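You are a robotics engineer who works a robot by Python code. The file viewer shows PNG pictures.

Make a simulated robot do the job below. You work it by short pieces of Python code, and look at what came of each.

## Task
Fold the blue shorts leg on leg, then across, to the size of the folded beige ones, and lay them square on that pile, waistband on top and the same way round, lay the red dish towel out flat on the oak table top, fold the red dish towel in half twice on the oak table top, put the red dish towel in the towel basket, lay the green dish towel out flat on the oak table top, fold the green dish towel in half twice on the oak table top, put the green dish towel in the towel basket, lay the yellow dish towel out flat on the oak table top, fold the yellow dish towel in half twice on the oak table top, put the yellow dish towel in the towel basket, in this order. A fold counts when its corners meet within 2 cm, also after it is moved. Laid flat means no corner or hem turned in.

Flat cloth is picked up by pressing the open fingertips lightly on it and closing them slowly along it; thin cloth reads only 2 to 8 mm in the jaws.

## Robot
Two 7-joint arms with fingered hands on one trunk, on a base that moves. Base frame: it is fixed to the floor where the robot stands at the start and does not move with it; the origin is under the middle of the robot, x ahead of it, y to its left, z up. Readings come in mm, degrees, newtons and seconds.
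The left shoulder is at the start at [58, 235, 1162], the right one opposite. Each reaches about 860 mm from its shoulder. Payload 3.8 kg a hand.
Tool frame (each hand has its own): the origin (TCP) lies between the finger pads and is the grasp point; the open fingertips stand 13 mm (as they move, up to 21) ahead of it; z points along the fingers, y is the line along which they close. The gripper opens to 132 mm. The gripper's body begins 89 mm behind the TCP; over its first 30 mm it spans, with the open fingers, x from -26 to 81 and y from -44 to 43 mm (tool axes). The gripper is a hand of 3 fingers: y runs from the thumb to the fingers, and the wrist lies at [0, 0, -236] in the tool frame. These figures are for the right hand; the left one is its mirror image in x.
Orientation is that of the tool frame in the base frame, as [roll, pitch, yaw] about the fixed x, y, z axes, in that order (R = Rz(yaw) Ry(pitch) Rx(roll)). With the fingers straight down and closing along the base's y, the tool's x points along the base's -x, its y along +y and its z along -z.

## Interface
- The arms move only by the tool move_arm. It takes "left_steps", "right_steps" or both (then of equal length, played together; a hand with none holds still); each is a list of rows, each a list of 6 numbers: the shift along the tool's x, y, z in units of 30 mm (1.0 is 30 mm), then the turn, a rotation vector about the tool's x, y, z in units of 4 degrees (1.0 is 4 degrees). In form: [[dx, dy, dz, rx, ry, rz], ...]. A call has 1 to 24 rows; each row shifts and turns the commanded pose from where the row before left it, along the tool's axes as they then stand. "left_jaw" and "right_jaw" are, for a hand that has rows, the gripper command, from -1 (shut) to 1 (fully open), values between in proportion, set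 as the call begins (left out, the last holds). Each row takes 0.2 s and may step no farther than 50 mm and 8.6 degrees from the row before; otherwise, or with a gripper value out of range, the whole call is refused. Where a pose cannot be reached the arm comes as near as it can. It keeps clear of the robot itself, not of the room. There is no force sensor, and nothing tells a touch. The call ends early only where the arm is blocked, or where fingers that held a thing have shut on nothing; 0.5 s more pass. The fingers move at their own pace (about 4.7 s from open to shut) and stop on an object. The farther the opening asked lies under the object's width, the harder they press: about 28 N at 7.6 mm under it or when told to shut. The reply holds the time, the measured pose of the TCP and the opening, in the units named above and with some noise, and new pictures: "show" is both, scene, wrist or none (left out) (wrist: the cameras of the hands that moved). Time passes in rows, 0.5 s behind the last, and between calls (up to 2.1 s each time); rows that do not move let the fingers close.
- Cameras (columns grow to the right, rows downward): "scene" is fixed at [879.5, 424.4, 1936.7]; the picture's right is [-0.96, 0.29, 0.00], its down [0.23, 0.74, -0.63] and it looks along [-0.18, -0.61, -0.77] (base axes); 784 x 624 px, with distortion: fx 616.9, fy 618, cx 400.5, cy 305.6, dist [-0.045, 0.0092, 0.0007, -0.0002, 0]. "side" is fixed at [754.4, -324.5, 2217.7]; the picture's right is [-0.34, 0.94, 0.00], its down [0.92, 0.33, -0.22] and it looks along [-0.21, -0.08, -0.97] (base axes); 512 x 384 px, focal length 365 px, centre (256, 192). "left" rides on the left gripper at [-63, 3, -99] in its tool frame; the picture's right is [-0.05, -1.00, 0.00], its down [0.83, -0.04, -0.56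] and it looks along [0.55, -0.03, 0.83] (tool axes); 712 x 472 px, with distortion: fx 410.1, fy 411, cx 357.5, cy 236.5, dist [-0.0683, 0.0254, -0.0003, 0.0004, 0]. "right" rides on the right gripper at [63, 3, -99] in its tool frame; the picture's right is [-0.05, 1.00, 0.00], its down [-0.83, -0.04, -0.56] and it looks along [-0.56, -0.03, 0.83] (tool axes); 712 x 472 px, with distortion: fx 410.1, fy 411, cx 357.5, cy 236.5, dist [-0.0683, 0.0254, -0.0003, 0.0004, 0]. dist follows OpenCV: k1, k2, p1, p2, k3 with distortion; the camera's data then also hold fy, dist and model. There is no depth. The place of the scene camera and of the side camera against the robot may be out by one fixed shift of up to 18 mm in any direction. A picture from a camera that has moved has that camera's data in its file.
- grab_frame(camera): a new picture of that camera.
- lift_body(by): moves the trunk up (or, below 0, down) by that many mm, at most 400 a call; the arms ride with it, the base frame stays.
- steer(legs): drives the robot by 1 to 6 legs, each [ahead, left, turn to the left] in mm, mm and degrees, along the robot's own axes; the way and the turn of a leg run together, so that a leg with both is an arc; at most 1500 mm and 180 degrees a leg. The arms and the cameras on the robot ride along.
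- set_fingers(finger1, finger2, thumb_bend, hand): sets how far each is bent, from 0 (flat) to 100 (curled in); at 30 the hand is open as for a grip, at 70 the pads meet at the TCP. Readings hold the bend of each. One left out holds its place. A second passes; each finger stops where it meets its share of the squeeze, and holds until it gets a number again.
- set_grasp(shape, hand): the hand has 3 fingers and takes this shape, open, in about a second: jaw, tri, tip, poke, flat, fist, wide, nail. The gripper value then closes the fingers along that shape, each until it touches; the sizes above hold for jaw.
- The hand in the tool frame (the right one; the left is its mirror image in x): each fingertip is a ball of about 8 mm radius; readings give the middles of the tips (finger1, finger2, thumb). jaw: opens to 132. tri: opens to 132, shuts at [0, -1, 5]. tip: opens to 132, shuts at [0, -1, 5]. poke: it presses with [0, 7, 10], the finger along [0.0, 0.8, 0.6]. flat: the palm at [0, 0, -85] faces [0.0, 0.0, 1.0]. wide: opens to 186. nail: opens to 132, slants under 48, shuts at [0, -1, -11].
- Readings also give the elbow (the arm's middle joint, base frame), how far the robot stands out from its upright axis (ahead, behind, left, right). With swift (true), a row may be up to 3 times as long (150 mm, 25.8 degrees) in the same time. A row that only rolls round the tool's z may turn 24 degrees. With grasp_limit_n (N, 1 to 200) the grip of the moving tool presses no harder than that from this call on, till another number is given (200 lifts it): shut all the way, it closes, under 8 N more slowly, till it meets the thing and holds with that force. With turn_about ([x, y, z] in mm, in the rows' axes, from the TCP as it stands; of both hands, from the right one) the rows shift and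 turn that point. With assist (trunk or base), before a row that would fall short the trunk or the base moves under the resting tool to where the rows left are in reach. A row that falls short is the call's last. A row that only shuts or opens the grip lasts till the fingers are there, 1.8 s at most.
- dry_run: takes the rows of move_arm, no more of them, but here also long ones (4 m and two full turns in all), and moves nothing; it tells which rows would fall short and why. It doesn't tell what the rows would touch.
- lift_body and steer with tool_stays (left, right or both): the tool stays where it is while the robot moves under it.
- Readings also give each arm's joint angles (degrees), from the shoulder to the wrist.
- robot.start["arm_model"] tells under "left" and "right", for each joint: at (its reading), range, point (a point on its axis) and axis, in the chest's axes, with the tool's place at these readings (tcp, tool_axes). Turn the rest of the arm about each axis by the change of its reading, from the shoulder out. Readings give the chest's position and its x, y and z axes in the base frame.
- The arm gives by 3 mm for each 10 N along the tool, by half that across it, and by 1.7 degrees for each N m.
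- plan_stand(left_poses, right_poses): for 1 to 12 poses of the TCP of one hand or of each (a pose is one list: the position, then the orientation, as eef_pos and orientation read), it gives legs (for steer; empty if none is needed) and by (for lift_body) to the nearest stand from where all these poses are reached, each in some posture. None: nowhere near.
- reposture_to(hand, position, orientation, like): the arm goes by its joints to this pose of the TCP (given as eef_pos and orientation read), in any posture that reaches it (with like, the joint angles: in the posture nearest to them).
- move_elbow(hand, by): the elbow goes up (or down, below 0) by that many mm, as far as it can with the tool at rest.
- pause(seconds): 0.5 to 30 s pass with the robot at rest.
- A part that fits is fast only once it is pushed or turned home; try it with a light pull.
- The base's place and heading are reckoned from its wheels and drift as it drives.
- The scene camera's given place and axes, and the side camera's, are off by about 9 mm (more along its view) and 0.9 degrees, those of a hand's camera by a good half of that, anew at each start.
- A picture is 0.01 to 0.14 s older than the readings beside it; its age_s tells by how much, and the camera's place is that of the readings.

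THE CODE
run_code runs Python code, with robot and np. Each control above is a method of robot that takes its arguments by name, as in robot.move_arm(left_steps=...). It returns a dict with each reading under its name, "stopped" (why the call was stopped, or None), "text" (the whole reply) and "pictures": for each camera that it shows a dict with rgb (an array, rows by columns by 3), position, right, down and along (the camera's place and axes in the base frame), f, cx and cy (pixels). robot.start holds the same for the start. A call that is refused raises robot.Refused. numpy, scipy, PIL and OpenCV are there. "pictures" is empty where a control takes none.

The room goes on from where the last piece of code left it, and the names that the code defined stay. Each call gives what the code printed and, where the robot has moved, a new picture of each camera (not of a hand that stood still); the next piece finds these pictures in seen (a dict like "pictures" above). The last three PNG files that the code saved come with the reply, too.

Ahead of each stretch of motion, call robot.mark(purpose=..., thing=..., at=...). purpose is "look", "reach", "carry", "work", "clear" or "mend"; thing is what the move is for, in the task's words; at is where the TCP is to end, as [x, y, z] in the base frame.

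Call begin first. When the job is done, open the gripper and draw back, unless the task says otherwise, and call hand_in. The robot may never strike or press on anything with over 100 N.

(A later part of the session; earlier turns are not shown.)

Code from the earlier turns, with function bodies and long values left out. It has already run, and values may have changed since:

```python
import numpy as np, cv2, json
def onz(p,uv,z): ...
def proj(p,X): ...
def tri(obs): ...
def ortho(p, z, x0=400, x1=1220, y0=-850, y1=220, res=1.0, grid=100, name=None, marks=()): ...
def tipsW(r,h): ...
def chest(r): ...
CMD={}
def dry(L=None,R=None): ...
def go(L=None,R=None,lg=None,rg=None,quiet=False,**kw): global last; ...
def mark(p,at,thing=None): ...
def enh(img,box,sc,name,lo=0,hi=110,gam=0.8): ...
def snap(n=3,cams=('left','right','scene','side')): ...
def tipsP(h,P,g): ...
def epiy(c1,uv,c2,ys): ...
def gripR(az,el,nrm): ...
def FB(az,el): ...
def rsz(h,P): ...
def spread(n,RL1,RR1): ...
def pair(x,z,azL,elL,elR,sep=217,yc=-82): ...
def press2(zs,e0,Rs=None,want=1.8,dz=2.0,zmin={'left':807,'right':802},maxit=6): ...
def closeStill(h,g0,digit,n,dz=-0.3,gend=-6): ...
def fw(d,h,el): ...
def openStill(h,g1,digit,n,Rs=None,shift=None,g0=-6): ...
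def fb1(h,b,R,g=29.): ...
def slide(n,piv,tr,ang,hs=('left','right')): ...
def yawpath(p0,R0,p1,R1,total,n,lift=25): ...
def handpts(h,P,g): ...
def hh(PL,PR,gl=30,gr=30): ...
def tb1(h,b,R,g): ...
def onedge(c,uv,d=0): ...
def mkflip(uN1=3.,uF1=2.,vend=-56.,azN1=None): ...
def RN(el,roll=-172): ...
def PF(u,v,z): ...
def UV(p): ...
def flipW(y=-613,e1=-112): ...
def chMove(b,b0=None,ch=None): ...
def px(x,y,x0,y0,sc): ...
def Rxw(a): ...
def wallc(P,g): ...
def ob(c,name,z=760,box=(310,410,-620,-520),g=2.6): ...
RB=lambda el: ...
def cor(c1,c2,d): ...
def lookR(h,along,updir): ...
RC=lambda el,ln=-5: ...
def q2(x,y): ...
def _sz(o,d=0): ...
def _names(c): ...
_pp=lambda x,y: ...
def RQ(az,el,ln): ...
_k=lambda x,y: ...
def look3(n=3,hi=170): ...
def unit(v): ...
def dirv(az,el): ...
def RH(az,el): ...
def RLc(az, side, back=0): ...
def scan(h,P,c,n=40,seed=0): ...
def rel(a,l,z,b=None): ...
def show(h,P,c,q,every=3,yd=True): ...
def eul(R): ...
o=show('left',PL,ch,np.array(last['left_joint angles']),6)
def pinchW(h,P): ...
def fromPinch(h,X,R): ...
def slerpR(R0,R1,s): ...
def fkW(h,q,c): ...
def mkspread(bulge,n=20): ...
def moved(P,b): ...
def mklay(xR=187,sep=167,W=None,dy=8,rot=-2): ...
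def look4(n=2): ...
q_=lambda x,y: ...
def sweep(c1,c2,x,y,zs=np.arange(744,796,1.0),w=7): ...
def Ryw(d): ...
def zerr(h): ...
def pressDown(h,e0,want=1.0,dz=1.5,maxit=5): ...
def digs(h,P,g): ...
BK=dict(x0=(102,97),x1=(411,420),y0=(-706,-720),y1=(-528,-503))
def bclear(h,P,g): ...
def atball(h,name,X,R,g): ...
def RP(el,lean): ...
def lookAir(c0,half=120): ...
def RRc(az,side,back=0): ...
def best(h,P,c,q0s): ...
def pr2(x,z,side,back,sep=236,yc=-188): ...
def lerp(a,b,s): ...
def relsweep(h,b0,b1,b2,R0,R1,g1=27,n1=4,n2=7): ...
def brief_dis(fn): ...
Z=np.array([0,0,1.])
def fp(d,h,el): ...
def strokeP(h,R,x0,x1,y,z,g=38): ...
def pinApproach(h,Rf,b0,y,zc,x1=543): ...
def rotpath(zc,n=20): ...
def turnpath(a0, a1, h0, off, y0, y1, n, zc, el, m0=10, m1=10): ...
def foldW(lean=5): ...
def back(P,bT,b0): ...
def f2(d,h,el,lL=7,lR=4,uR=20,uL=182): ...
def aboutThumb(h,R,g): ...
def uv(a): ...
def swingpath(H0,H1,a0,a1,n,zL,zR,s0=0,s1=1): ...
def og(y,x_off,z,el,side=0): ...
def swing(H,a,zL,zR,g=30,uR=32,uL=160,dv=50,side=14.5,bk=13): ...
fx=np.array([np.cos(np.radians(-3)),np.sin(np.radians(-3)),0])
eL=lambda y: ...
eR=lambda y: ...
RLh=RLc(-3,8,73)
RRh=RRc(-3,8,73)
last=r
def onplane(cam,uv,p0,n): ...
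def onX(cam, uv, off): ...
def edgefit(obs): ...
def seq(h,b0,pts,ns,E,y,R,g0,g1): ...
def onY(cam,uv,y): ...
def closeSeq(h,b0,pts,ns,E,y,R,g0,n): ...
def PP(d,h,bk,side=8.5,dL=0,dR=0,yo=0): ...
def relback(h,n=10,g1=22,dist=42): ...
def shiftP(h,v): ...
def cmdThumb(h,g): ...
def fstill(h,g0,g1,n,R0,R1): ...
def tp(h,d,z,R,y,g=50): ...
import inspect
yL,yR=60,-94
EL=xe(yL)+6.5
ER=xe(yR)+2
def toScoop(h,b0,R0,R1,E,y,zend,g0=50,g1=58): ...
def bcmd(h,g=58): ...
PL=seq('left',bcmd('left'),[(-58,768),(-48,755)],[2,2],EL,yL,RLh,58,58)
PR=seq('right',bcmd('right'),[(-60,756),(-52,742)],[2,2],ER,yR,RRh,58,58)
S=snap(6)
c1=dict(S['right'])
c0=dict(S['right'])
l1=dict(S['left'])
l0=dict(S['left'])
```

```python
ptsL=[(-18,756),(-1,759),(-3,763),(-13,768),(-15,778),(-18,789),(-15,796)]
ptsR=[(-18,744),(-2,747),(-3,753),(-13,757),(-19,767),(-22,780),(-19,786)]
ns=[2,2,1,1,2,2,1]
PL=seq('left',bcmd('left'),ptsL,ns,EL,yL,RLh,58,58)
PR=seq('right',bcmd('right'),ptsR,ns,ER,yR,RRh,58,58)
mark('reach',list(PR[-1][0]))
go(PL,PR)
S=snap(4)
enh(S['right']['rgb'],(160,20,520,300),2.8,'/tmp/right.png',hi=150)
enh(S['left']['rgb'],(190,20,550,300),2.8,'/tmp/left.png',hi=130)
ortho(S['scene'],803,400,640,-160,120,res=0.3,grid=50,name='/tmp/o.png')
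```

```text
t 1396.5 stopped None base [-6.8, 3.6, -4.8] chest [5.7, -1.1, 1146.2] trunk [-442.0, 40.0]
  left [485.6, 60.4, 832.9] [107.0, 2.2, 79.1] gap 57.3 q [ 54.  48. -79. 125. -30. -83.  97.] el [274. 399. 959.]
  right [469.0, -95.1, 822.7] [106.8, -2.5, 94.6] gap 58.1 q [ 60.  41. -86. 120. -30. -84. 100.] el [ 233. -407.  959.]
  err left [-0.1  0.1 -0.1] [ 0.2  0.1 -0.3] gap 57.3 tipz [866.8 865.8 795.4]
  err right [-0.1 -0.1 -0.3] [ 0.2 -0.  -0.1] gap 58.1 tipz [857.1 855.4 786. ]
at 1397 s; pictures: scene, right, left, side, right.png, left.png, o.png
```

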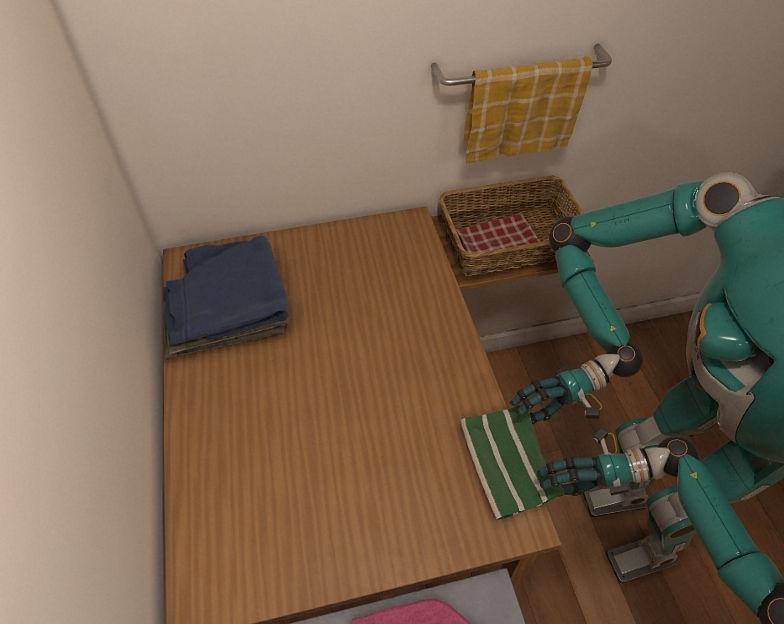

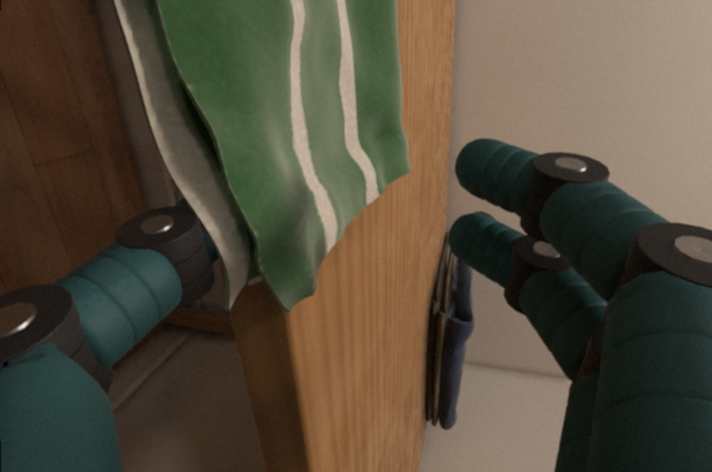

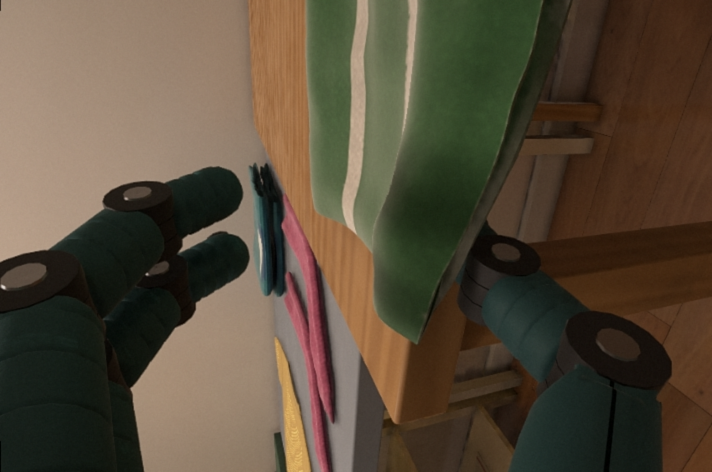

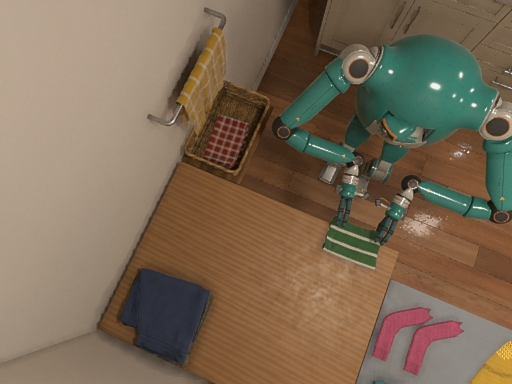

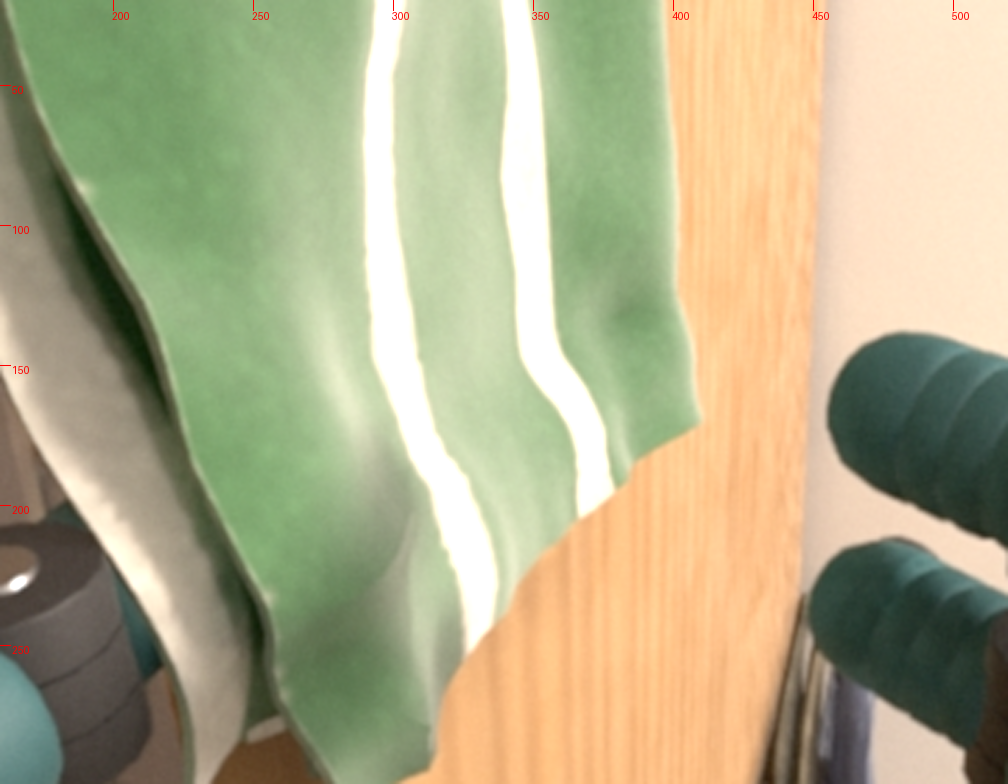

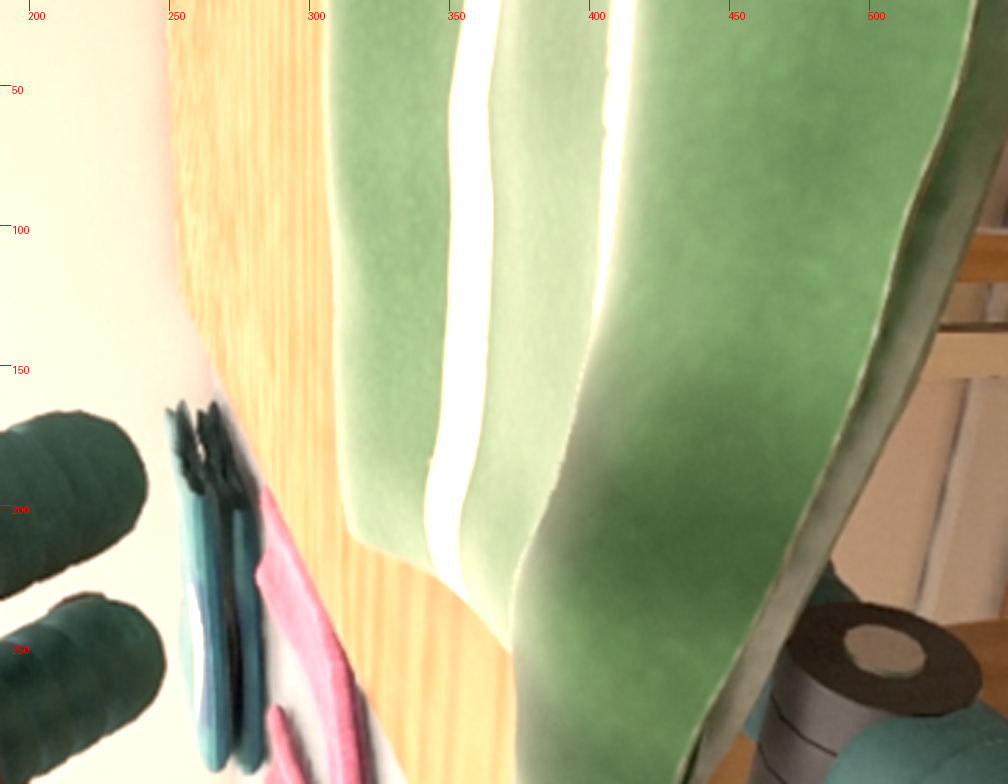

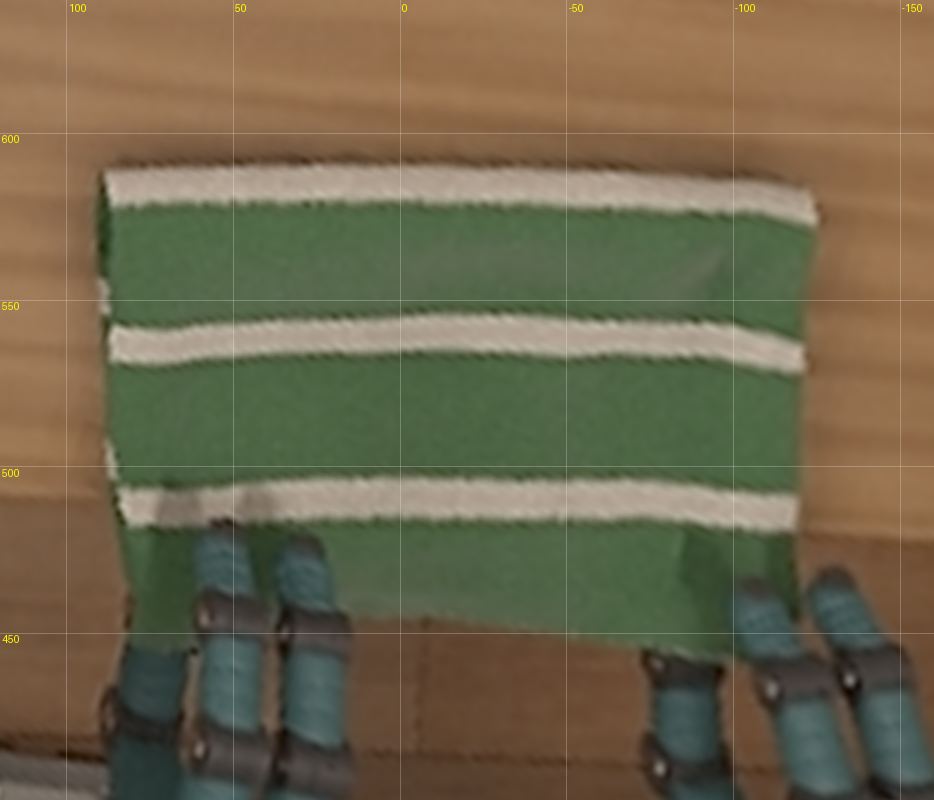

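```python
print(tipsW(last,'left')[2],tipsW(last,'right')[2])
for z in (803,808,813,818):
    print(z,'L',[np.round(onz(S['left'],uv,z)) for uv in [(418,343),(445,280),(465,235),(495,160)]])
for z in (794,799,804,809):
    print(z,'R top',[np.round(onz(S['right'],uv,z)) for uv in [(289,310),(257,240),(226,180)]],'low',[np.round(onz(S['right'],uv,z)) for uv in [(230,308),(222,260),(185,198)]])
sc_=S['scene']
enh(sc_['rgb'],(490,395,590,515),8,'/tmp/o.png',hi=170)
for h in ('left','right'):
    print(h,[np.round(proj(sc_,t),1) for t in tipsW(last,h)])
```

```text
[477.9  60.4 795.4] [462.  -94.1 786. ]
803 L [array([484., 101., 803.]), array([472.,  70., 803.]), array([465.,  53., 803.]), array([457.,  31., 803.])]
808 L [array([475.,  94., 808.]), array([464.,  65., 808.]), array([458.,  49., 808.]), array([451.,  29., 808.])]
813 L [array([466.,  86., 813.]), array([456.,  60., 813.]), array([451.,  46., 813.]), array([444.,  28., 813.])]
818 L [array([457.,  79., 818.]), array([448.,  55., 818.]), array([443.,  42., 818.]), array([438.,  26., 818.])]
794 R top [array([ 477., -138.,  794.]), array([ 466., -103.,  794.]), array([458., -80., 794.])] low [array([ 447., -114.,  794.]), array([449., -99., 794.]), array([442., -79., 794.])]
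799 R top [array([ 469., -131.,  799.]), array([459., -98., 799.]), array([451., -78., 799.])] low [array([ 442., -109.,  799.]), array([443., -95., 799.]), array([437., -76., 799.])]
804 R top [array([ 461., -123.,  804.]), array([452., -94., 804.]), array([445., -75., 804.])] low [array([ 436., -103.,  804.]), array([438., -91., 804.]), array([432., -74., 804.])]
809 R top [array([ 453., -116.,  809.]), array([445., -89., 809.]), array([439., -72., 809.])] low [array([430., -98., 809.]), array([432., -87., 809.]), array([426., -71., 809.])]
left [array([538.2, 470.5]), array([541.3, 482.9]), array([544.1, 489.7])]
right [array([516.5, 410.7]), array([511.2, 401.3]), array([518.9, 420.8])]
at 1397 s; pictures: o.png
```

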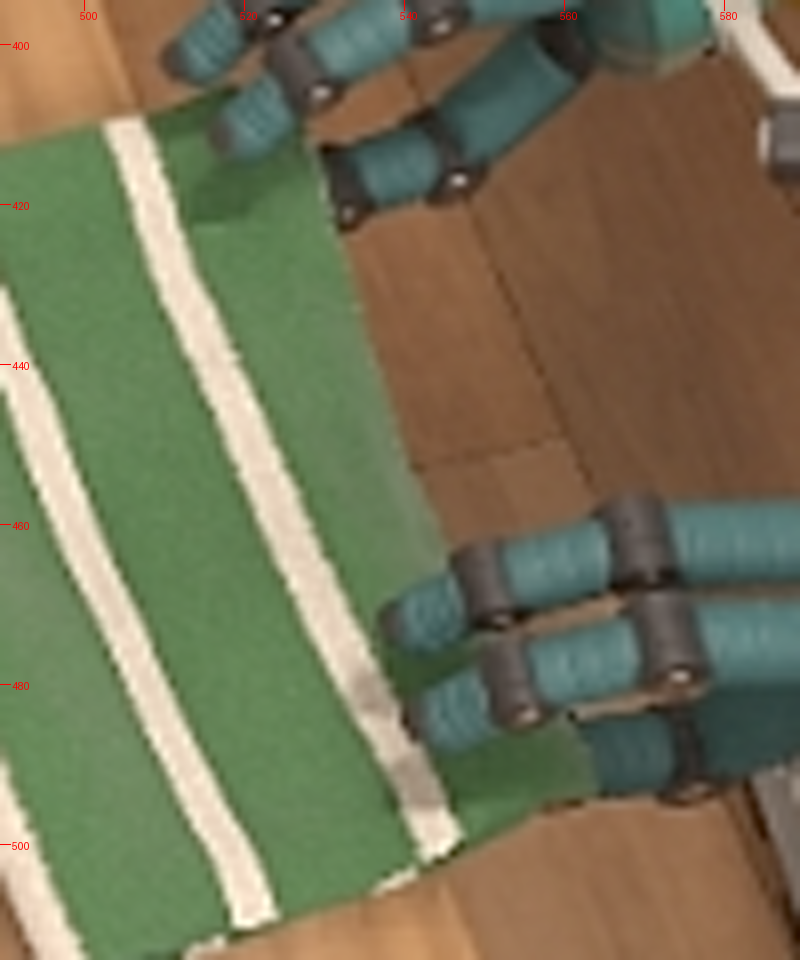

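```python
PL=closeSeq('left',bcmd('left'),[(-19,800),(-20,803)],[2,2],EL,yL,RLh,58,14)
PR=closeSeq('right',bcmd('right'),[(-17,790),(-14,793)],[2,2],ER,yR,RRh,58,14)
print(np.round([p[0] for p in PL][::2])); print(np.round([p[0] for p in PR][::2]))
mark('reach',list(PR[-1][0]))
go(PL,PR,lg=-8,rg=-8)
for h in ('left','right'):
    t=np.array(last[h+'_fingertips']); print(h,t.round(1), t[:2,1].mean()-t[2,1]-17)
S=snap(4)
enh(S['right']['rgb'],(160,20,520,380),2.8,'/tmp/right.png',hi=150)
enh(S['left']['rgb'],(190,20,550,380),2.8,'/tmp/left.png',hi=130)
ortho(S['scene'],803,400,640,-160,120,res=0.3,grid=50,name='/tmp/o.png')
```

```text
[[483.  60. 833.]
 [479.  60. 831.]
 [477.  60. 827.]
 [475.  61. 822.]
 [474.  61. 817.]
 [472.  61. 811.]
 [472.  61. 810.]]
[[469. -95. 823.]
 [470. -95. 821.]
 [470. -95. 817.]
 [469. -95. 812.]
 [467. -95. 807.]
 [465. -95. 801.]
 [465. -95. 800.]]
t 1399.8 stopped None base [-6.8, 3.6, -4.8] chest [5.4, -1.1, 1146.4] trunk [-442.0, 40.0]
  left [470.8, 60.7, 810.4] [107.0, 2.2, 79.2] gap 0.0 q [ 51.  46. -80. 123. -35. -82.  99.] el [261. 397. 945.]
  right [466.3, -93.9, 802.0] [106.6, -2.4, 94.6] gap 0.0 q [ 59.  40. -88. 117. -32. -83. 103.] el [ 228. -402.  951.]
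  err left [-0.8 -0.1  0. ] [ 0.2  0.1 -0.2] gap 0.0 tipz [815.9 814.4 799.2]
  err right [1.2 0.6 1.6] [ 0.1 -0.2 -0.1] gap 0.0 tipz [806.2 806.5 793.4]
left [[-12.2   7.    5.6]
 [ 11.2   6.4   5.8]
 [ -0.2 -10.2   4.9]] -0.10000000000000142
right [[ 12.    5.7   6.2]
 [-11.5   7.3   7.1]
 [  0.1  -7.4   5.2]] -3.0999999999999996
at 1402 s; pictures: scene, right, left, side, right.png, left.png, o.png
```

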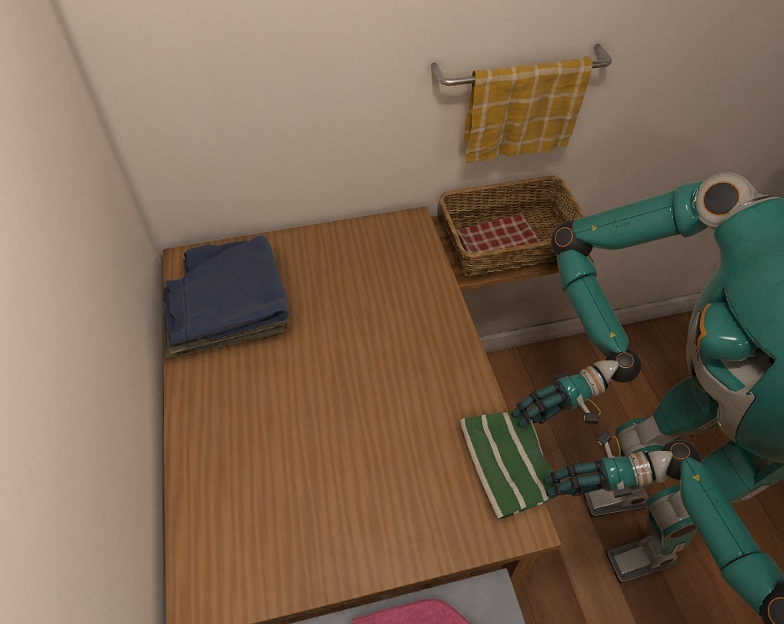

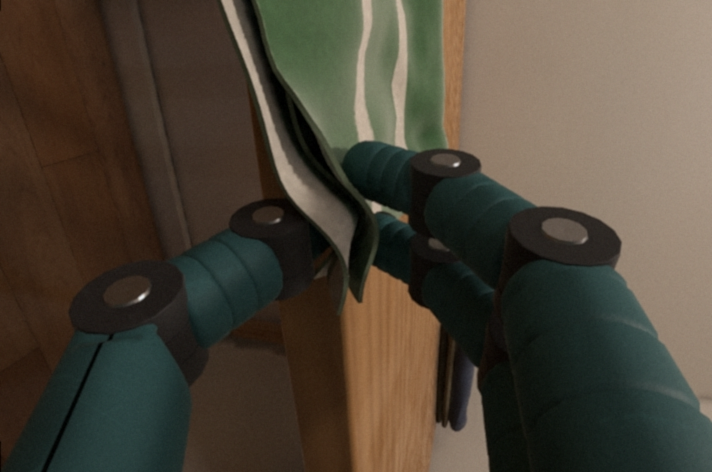

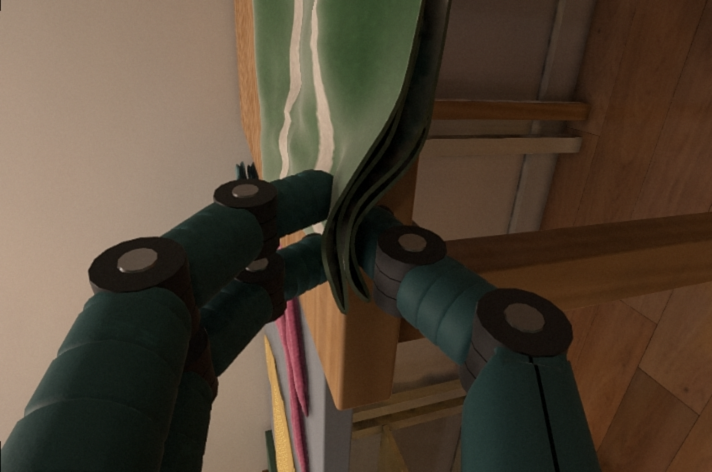

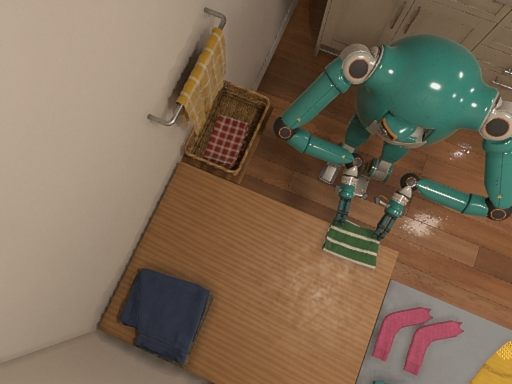

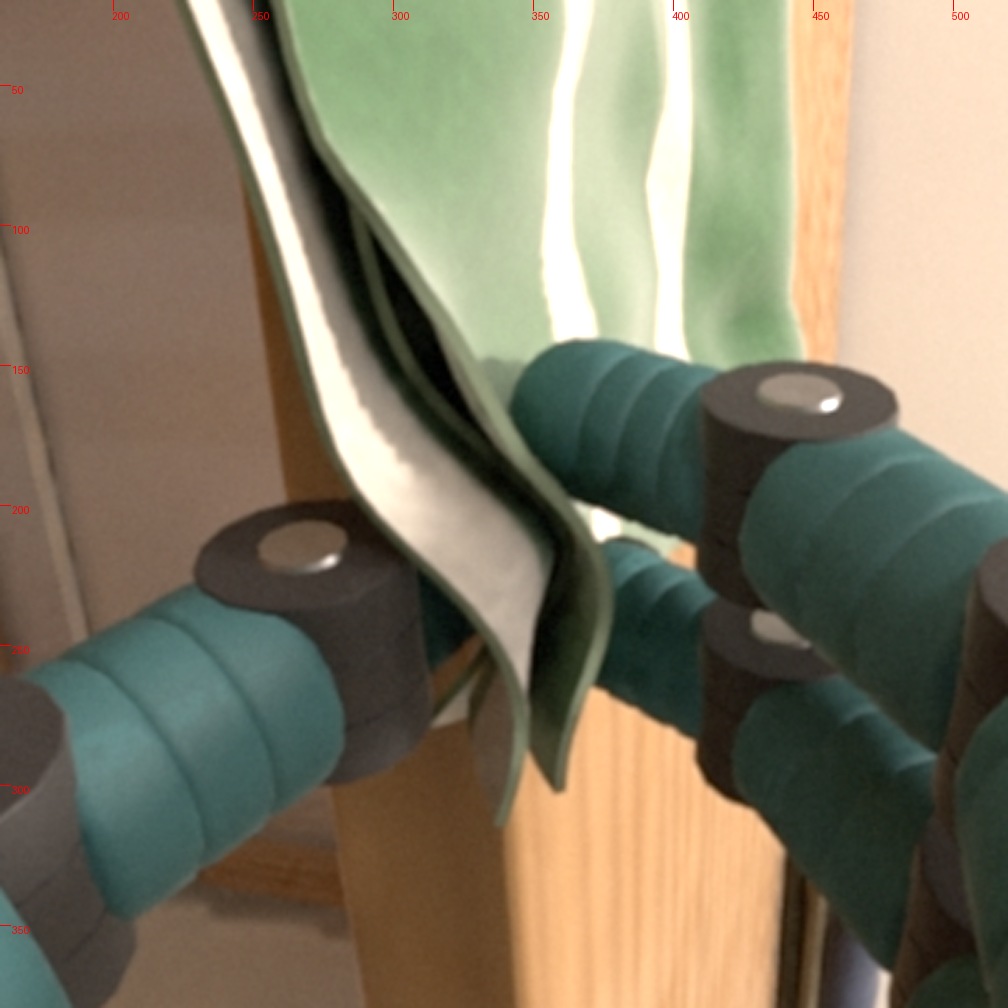

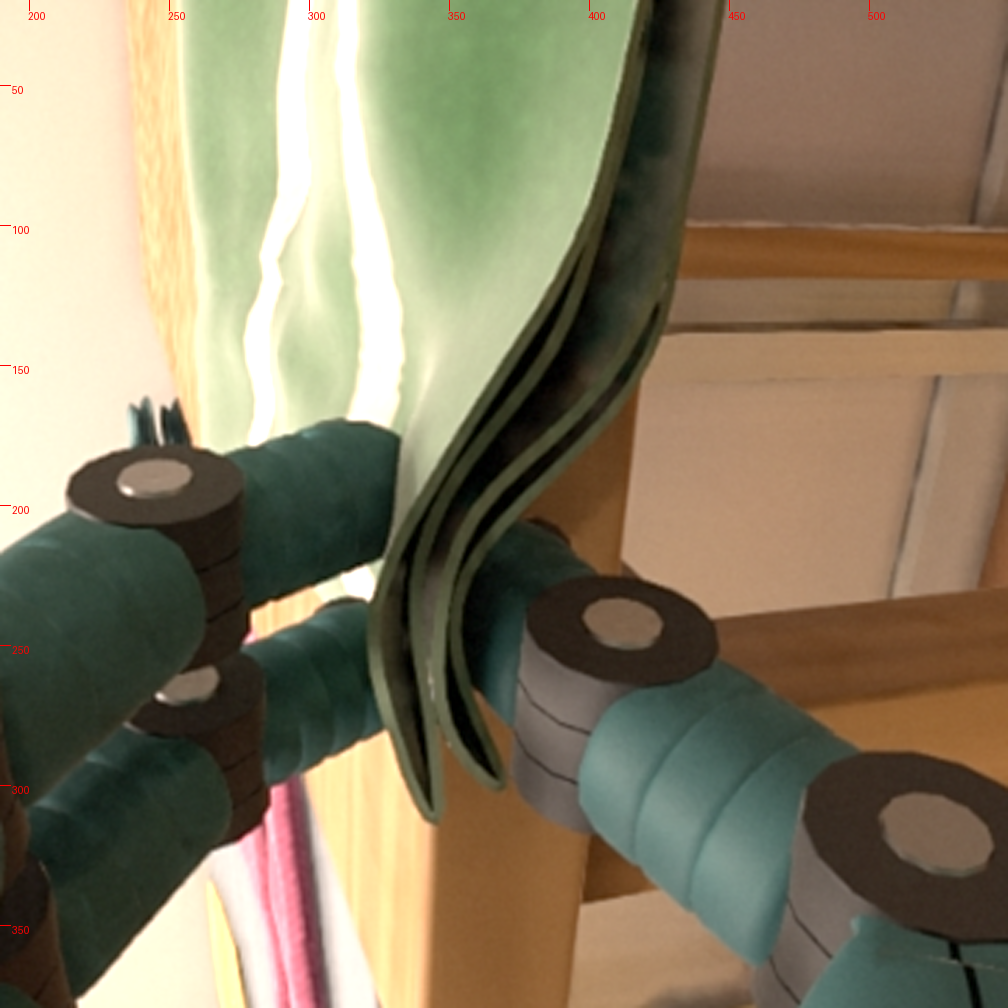

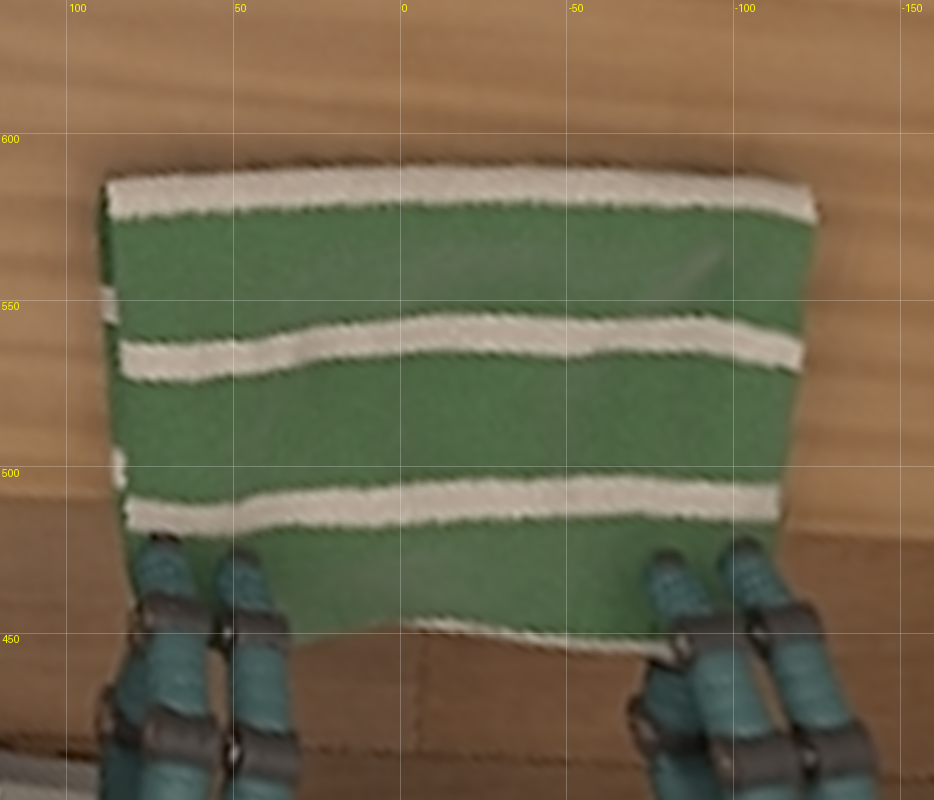

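```python
S=snap(8)
enh(S['right']['rgb'],(280,190,400,330),7,'/tmp/right.png',hi=110)
enh(S['right']['rgb'],(190,0,370,200),5,'/tmp/right2.png',hi=110)
enh(S['left']['rgb'],(360,0,520,200),5,'/tmp/left.png',hi=90)
print(S['right']['position'], [np.round(proj(S['right'],t)) for t in tipsW(last,'right')])
```

```text
[371.4 -44.3 837.7] [array([368., 169.]), array([375., 239.]), array([323., 211.])]
at 1409 s; pictures: right.png, right2.png, left.png
```

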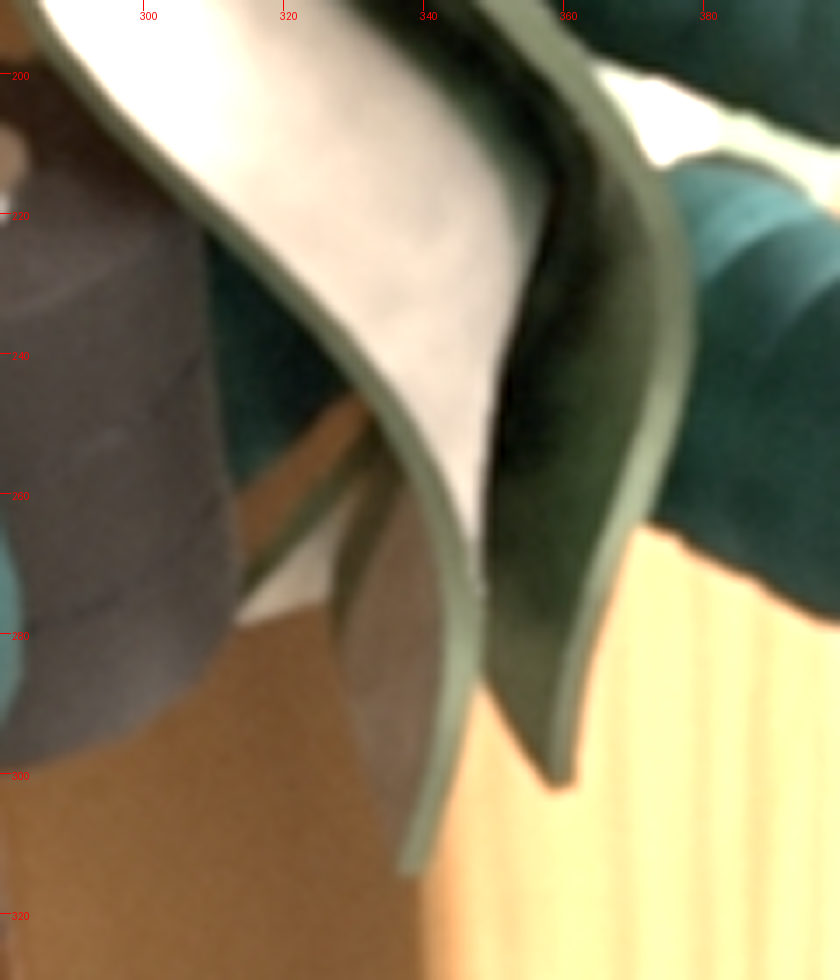

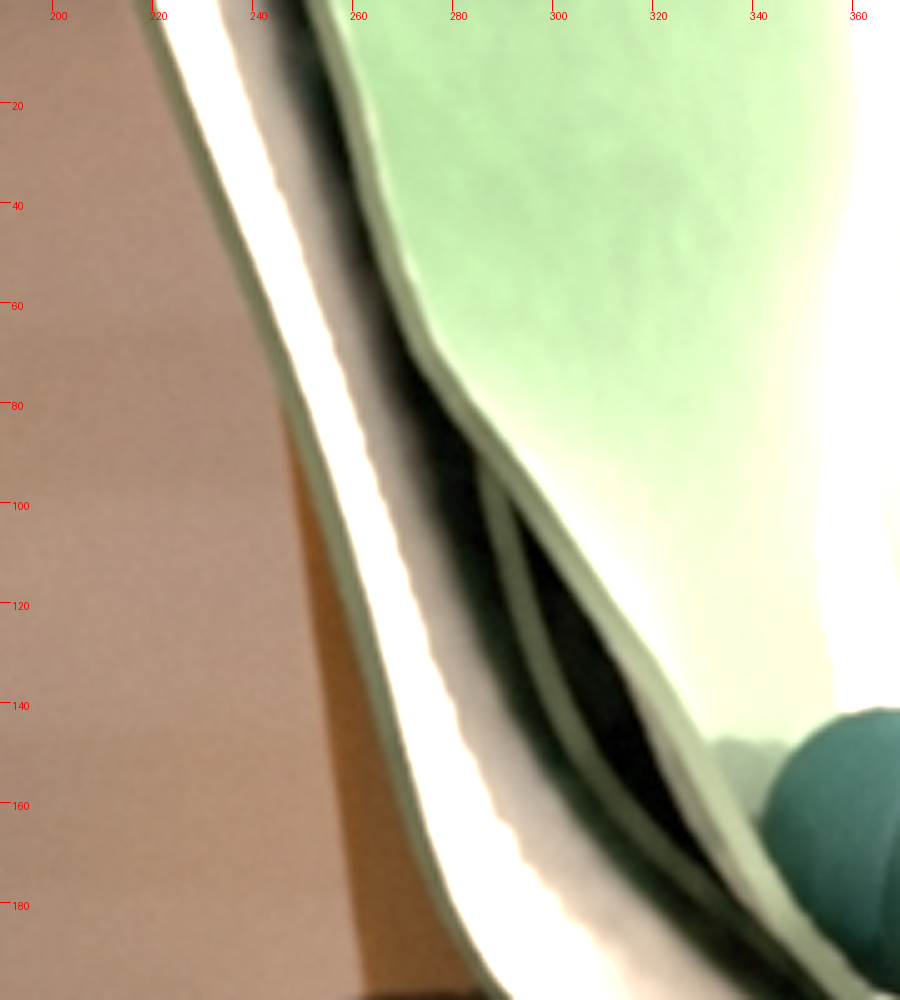

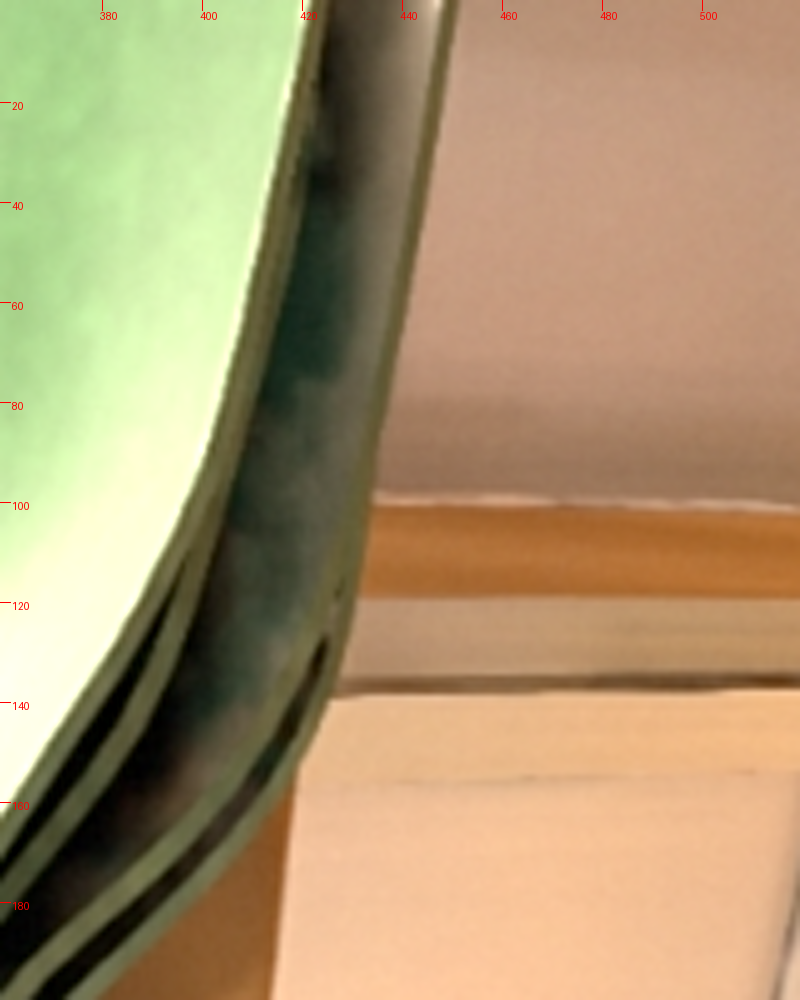

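```python
for y in (-104,-108,-112,-116,-120,-124):
    print(y,'ply1',np.round(onY(S['right'],(313,278),y)),'ply1 edge',np.round(onY(S['right'],(332,252),y)),'ply2',np.round(onY(S['right'],(338,314),y)),'ply4',np.round(onY(S['right'],(359,302),y)))
print(tipsW(last,'right'))
# earlier views of the ply-1 patch
for y in (-112,-116,-120,-124,-128): print(y,np.round(onY(c1,(366,236),y)),np.round(onY(c1,(385,238),y)))
```

```text
-104 ply1 [ 451. -104.  797.] ply1 edge [ 465. -104.  797.] ply2 [ 439. -104.  808.] ply4 [ 444. -104.  811.]
-108 ply1 [ 457. -108.  794.] ply1 edge [ 471. -108.  794.] ply2 [ 444. -108.  806.] ply4 [ 449. -108.  810.]
-112 ply1 [ 462. -112.  791.] ply1 edge [ 477. -112.  791.] ply2 [ 448. -112.  804.] ply4 [ 454. -112.  808.]
-116 ply1 [ 467. -116.  788.] ply1 edge [ 484. -116.  789.] ply2 [ 453. -116.  802.] ply4 [ 459. -116.  806.]
-120 ply1 [ 473. -120.  786.] ply1 edge [ 490. -120.  786.] ply2 [ 457. -120.  800.] ply4 [ 464. -120.  804.]
-124 ply1 [ 478. -124.  783.] ply1 edge [ 496. -124.  783.] ply2 [ 462. -124.  798.] ply4 [ 469. -124.  803.]
[[ 472.9  -81.5  806.2]
 [ 476.1 -104.8  806.5]
 [ 469.1  -93.2  793.4]]
-112 [ 458. -112.  777.] [ 458. -112.  784.]
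-116 [ 465. -116.  775.] [ 465. -116.  782.]
-120 [ 472. -120.  772.] [ 472. -120.  780.]
-124 [ 479. -124.  770.] [ 479. -124.  778.]
-128 [ 486. -128.  768.] [ 486. -128.  776.]
at 1409 s; pictures: none, as the robot has not moved
```

```python
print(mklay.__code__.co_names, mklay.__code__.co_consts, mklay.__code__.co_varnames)
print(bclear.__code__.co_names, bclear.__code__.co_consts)
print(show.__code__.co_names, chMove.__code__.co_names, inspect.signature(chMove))
o=mklay()
print(type(o),len(o))
for a,b in zip(*o[:2]):
    print(np.round(pinchW('left',a)),np.round(eul(a[1])),np.round(pinchW('right',b)),np.round(eul(b[1])))
print(pinchW('left',CMD['left']),pinchW('right',CMD['right']))
```

```text
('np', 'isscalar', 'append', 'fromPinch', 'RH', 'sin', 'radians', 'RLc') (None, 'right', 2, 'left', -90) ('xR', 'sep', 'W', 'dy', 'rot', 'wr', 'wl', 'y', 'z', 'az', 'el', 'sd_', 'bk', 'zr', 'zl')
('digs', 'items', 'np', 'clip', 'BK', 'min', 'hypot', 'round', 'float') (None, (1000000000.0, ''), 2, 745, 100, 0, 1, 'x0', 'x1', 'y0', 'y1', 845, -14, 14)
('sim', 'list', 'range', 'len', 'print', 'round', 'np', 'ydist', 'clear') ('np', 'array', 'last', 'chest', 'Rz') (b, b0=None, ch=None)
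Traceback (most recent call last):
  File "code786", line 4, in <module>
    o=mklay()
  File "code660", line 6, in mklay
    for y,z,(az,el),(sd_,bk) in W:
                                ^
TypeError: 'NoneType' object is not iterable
at 1409 s; pictures: none, as the robot has not moved
```

```python
print(BK)
def lp(y,z,sL,sR,bk,xR=203,sep=154,az=-90,dzL=4):
    ux=np.array([-np.sin(np.radians(az)),np.cos(np.radians(az)),0])
    XR=np.array([xR,y,z]); XL=XR+ux*sep+np.array([0,0,dzL])
    return fromPinch('left',XL,RLc(az,sL,bk)),fromPinch('right',XR,RRc(az,sR,bk))
def lpath(W,ns,**kw):
    out=[]
    for a,b,n in zip(W[:-1],W[1:],ns):
        a=np.array(a,float);b=np.array(b,float)
        for i in range(1,n+1): out.append(lp(*(a+(b-a)*i/n),**kw))
    return [o[0] for o in out],[o[1] for o in out]
W=[(-414,985,14,10,20),(-414,930,14,10,20),(-475,918,14,10,22),(-535,915,13,10,26),(-570,888,12,10,26),(-596,848,10,10,26),(-620,810,9,10,24),(-642,790,8,10,20),(-660,780,8,10,18)]
LL,LR=lpath(W,[2,2,2,2,2,2,2,2])
print(hh(LL,LR,0,0))
print([bclear('left',p,8) for p in LL[6:]]); print([bclear('right',p,8) for p in LR[6:]])
bT=(205,25,-90); b0=tuple(last['robot x, y, heading']) if 'robot x, y, heading' in last else None
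print(b0,[k for k in last.keys()])
```

```text
{'x0': (102, 97), 'x1': (411, 420), 'y0': (-706, -720), 'y1': (-528, -503)}
[29, 29, 29, 29, 28, 27, 26, 25, 23, 21, 20, 19, 18, 17, 17, 17]
[(61, 'tD'), (57, 'tD'), (42, 'tP'), (33, 'tP'), (35, 'tP'), (37, 'f2D'), (36, 'f2P'), (33, 'f2P'), (28, 'f2P'), (18, 'f2P')]
[(57, 'tD'), (53, 'tD'), (38, 'tP'), (29, 'tP'), (33, 'tP'), (42, 'tP'), (47, 'box'), (39, 'box'), (29, 'f2P'), (19, 'f2P')]
(-6.8, 3.6, -4.8) ['stopped', 'text', 't', 'left_eef_pos', 'left_orientation', 'left_finger_gap', 'left_shape', 'left_bend', 'left_fingertips', 'left_joint angles', 'left_elbow', 'right_eef_pos', 'right_orientation', 'right_finger_gap', 'right_shape', 'right_bend', 'right_fingertips', 'right_joint angles', 'right_elbow', "left joints allow a turn about the tool's z of", "right joints allow a turn about the tool's z of", 'trunk travel left (down, up)', 'robot x, y, heading', 'stands out', 'chest position', 'chest axes', 'pictures']
at 1409 s; pictures: none, as the robot has not moved
```

```python
CL,CR=lp(*W[0])
QL=back(CL,bT,b0); QR=back(CR,bT,b0)
print(np.round(pinchW('left',QL)),np.round(eul(QL[1])),np.round(pinchW('right',QR)),np.round(eul(QR[1])))
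XL0=pinchW('left',CMD['left']); XR0=pinchW('right',CMD['right'])
XL1=pinchW('left',QL); XR1=pinchW('right',QR)
print(XL0,XR0,np.linalg.norm(XL0-XR0),np.linalg.norm(XL1-XR1))
def liftpath(h,X0,X1,R0,R1):
    keys=[(X0,0),(X0+fx*1+Z*14,0.05),(X0+fx*8+Z*50,0.3),(X0+fx*20+Z*95,0.6),(X0+fx*12+Z*135+(X1-X0)*np.array([0,.15,0]),0.8),(X0+(X1-X0)*np.array([.4,.55,.93]),0.95),(X1,1)]
    ns=[2,2,3,2,2,3];P=[]
    for (a,sa),(b,sb),n in zip(keys[:-1],keys[1:],ns):
        for i in range(1,n+1):
            t=i/n; P.append(fromPinch(h,a+(b-a)*t,slerpR(R0,R1,sa+(sb-sa)*t)))
    return P
PL=liftpath('left',XL0,XL1,CMD['left'][1],QL[1]); PR=liftpath('right',XR0,XR1,CMD['right'][1],QR[1])
print(rsz('left',PL),rsz('right',PR)); print(hh(PL,PR,0,0))
print([round(float(np.linalg.norm(pinchW('left',a)-pinchW('right',b))),1) for a,b in zip(PL,PR)])
print(dry(PL,PR))
ch=chest(last)
qL=show('left',PL,ch,last['left_joint angles'],4); qR=show('right',PR,ch,last['right_joint angles'],4)
print(qL,qR)
```

```text
[443. 118. 989.] [159.  13.  80.] [430. -35. 985.] [160.  -9.  89.]
[475.9  59.9 807.5] [470.6 -94.  798.7] 154.18273544244593 154.05193929321374
([7, 7, 19, 19, 16, 16, 16, 21, 21, 24, 24, 12, 12, 12], [1.3, 1.3, 6.7, 6.7, 5.3, 5.3, 5.3, 5.3, 5.3, 4.0, 4.0, 0.9, 0.9, 0.9]) ([7, 7, 19, 19, 16, 16, 16, 21, 21, 27, 27, 13, 13, 13], [1.3, 1.3, 6.6, 6.6, 5.3, 5.3, 5.3, 5.3, 5.3, 4.0, 4.0, 0.9, 0.9, 0.9])
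[14, 14, 16, 18, 20, 22, 23, 25, 27, 27, 28, 29, 29, 29]
[154.2, 154.2, 154.2, 154.2, 154.2, 154.2, 154.2, 154.2, 154.1, 154.0, 153.9, 153.9, 154.0, 154.1]
every row is in reach
True
l 3 0.0 [ 60.  53. -70. 134.  -1. -83.  91.] el [ 295.  411. 1000.] tcp [481.  60. 861.] 721 (786, 1131, 838)
l 7 0.0 [ 74.  60. -55. 131.  47. -80.  82.] el [ 325.  420. 1085.] tcp [490.  65. 927.] 720 (779, 1142, 854)
l 11 0.0 [ 79.  70. -46. 130.  78. -83.  74.] el [ 308.  450. 1138.] tcp [456. 102. 986.] 751 (817, 1171, 896)
l 13 0.1 [ 78.  74. -43. 131.  83. -82.  73.] el [ 293.  466. 1149.] tcp [443. 120. 994.] 767 (835, 1186, 913)
r 3 0.0 [ 67.  45. -77. 128.  -1. -85.  94.] el [ 257. -416. 1002.] tcp [474. -95. 852.] 226 (291, 302, 607)
r 7 0.2 [ 80.  48. -62. 125.  43. -86.  86.] el [ 292. -413. 1075.] tcp [483. -91. 918.] 229 (260, 307, 609)
r 11 0.0 [ 90.  43. -54. 120.  68. -96.  88.] el [ 322. -374. 1118.] tcp [444. -54. 982.] 268 (286, 348, 642)
r 13 0.0 [ 93.  40. -54. 120.  70. -98.  91.] el [ 330. -356. 1124.] tcp [428. -36. 990.] 286 (301, 366, 659)
[(0.05022760303482444, array([ 51.6,  46.8, -79.5, 124.8, -32.1, -82.6,  97.7]), array([264.2, 399.2, 949.3]), array([252.2, 106.1, 891. ]), array([472.2,  60.8, 817.5])), (0.05722458728874213, array([ 52.4,  47.5, -78.5, 126.5, -29.2, -83. ,  96.6]), array([267.7, 401.1, 954.6]), array([254.6, 106.7, 903.1]), array([472.8,  60.7, 824.5])), (0.024574786453223686, array([ 55.9,  50.2, -74.3, 131.1, -15.8, -83. ,  93.5]), array([281.4, 406.9, 976.3]), array([269.7, 109.6, 946.2]), array([476.7,  60.6, 843. ])), (0.02799486627222514, array([ 59.9,  52.7, -69.6, 133.8,  -1.3, -82.9,  91.2]), array([ 295. ,  411. , 1000.4]), array([287.7, 112.3, 987.7]), array([480.6,  60.5, 861.4])), (0.025183812370020243, array([ 63.5,  54.7, -65.8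, 134.5,  10.8, -82.3,  89.5]), array([ 305.4,  413.4, 1021.5]), array([ 305.1,  114.3, 1020.3]), array([485. ,  60.3, 876.7])), (0.02787955539961953, array([ 67.1,  56.4, -62.1, 133.8,  22.9, -81.3,  87.5]), array([ 314.2,  415. , 1042.7]), array([ 324.2,  116.1, 1051.4]), array([489.4,  60.1, 891.9])), (0.02808011844976585, array([ 70.7,  57.9, -58.9, 131.9,  34.7, -80.3,  84.9]), array([ 321.5,  415.5, 1063. ]), array([ 344.7,  117.8, 1081.2]), array([493.8,  60. , 907.1])), (0.028656493004298046, array([ 73.9,  60.2, -55.5, 131. ,  46.6, -80.4,  82.3]), array([ 324.7,  419.9, 1084.5]), array([ 358.5,  124.2, 1114.3]), array([490.3,  64.6, 927.3])), (0.02448434728291291, array([ 77. ,  62. , -52.4, 128.9,  58. , -80.9,  79.2]), array([ 326.7,  422.8, 1103.8]), array([ 373.5,  130.3, 1145.7]), array([486.8,  69.2, 947.4])), (0.1618232224667336, array([ 78.3,  65. , -49.6, 129.2,  66.6, -81.6,  77.3]), array([ 321.2,  433. , 1119.3]), array([ 375.8,  143.4, 1169.9]), array([474.6,  81.2, 964.4])), (0.14843866801242506, array([ 79.5,  67.8, -46.8, 128.9,  75.1, -82.7,  75.2]), array([ 314.9,  442.4, 1133.6]), array([ 378.7,  156.3, 1193.1]), array([462.5,  93.2, 981.4])), (0.047346150050909634, array([ 79. ,  69.7, -45.6, 129.7,  77.6, -82.6,  74.5]), array([ 308.2,  450.3, 1138.5]), array([ 375.8,  165.2, 1198.7]), array([456.1, 102. , 985.6])), (0.05112264227692805, array([ 78.6,  71.8, -44.4, 130.5,  80.1, -82.4,  73.7]), array([ 301. ,  458.1, 1143.5]), array([ 372.8,  174.2, 1204.1]), array([449.7, 110.8, 989.8])), (0.05583883703054628, array([ 78. ,  73.8, -43.1, 131.2,  82.6, -82.2,  72.9]), array([ 293.3,  465.8, 1148.7]), array([ 369.8,  183.1, 1209.5]), array([443.2, 119.6, 994.1]))] [(0.04807583838676677, array([ 59.6,  40.8, -86.7, 119.1, -29.6, -83.3, 101.4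]), array([ 230.1, -405.2,  955.7]), array([ 241.9, -115.8,  881. ]), array([465.6, -94.5, 807.5])), (0.04791212144020962, array([ 60.4,  41.4, -85.7, 120.8, -26.9, -83.6, 100.3]), array([ 233.1, -407.1,  960.8]), array([ 244.2, -116. ,  893.2]), array([466.1, -94.6, 814.6])), (0.019248700433659994, array([ 63.7,  43.4, -81.3, 125.2, -14.2, -84.1,  96.9]), array([ 245. , -412.6,  980.7]), array([ 258.4, -117.1,  936.6]), array([469.9, -94.8, 833.2])), (0.020421342574596258, array([ 67.3,  45.1, -76.5, 127.9,  -0.7, -84.5,  94.2]), array([ 257.2, -416.1, 1002.3]), array([ 275.5, -118.5,  978.5]), array([473.7, -95. , 851.8])), (0.016783728495633733, array([ 70.5,  46.4, -72.5, 128.5,  10.6, -84.6,  92.2]), array([ 266.7, -417.7, 1021. ]), array([ 292.3, -119.9, 1011.4]), array([478. , -95.2, 867.2])), (0.016933439828626183, array([ 73.7,  47.4, -68.6, 127.8,  21.8, -84.5,  90. ]), array([ 275.3, -418.4, 1039.8]), array([ 310.7, -121.4, 1043.1]), array([482.4, -95.5, 882.6])), (0.1948876158157382, array([ 76.8,  48.2, -65. , 126.1,  32.6, -84.3,  87.6]), array([ 282.7, -418. , 1057.7]), array([ 330.3, -123.1, 1073.2]), array([486.7, -95.7, 898. ])), (0.1669636286726092, array([ 80.2,  48.1, -61.6, 124.6,  43.2, -86.3,  85.9]), array([ 291.7, -412.9, 1075.1]), array([ 343.5, -120.1, 1106.9]), array([483.2, -91.1, 918.3])), (0.14359641160532743, array([ 83.5,  47.7, -58.4, 122. ,  53. , -88.3,  84.2]), array([ 299.8, -406.6, 1091.1]), array([ 357.9, -117.2, 1139. ]), array([479.6, -86.5, 938.6])), (0.08060403648614416, array([ 86.5,  45.9, -56.2, 121.2,  59.9, -91.7,  85.1]), array([ 309.1, -394.6, 1103. ]), array([ 358.4, -106.5, 1166. ]), array([465.9, -74.5, 957.9])), (0.07044713358904234, array([ 89.4,  44.1, -54.1, 119.7,  66.5, -94.9,  86.3]), array([ 317.7, -381.7, 1114.9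]), array([ 359.4,  -95.8, 1192.1]), array([452.3, -62.4, 977.2])), (0.02190368047184403, array([ 90.5,  42.7, -54. , 119.7,  67.8, -96. ,  87.9]), array([ 321.9, -373.5, 1117.7]), array([ 354.8,  -87.2, 1197.8]), array([444.3, -53.6, 981.6])), (0.021529696238711628, array([ 91.6,  41.4, -53.9, 119.7,  69.1, -97.1,  89.6]), array([ 325.9, -365.1, 1120.7]), array([ 350.2,  -78.7, 1203.5]), array([436.4, -44.8, 986. ])), (0.02104938992339593, array([ 92.7,  40. , -53.8, 119.6,  70.4, -98.1,  91.2]), array([ 329.8, -356.5, 1123.9]), array([ 345.6,  -70.2, 1209.1]), array([428.5, -36. , 990.4]))]
at 1411 s; pictures: scene, side
```

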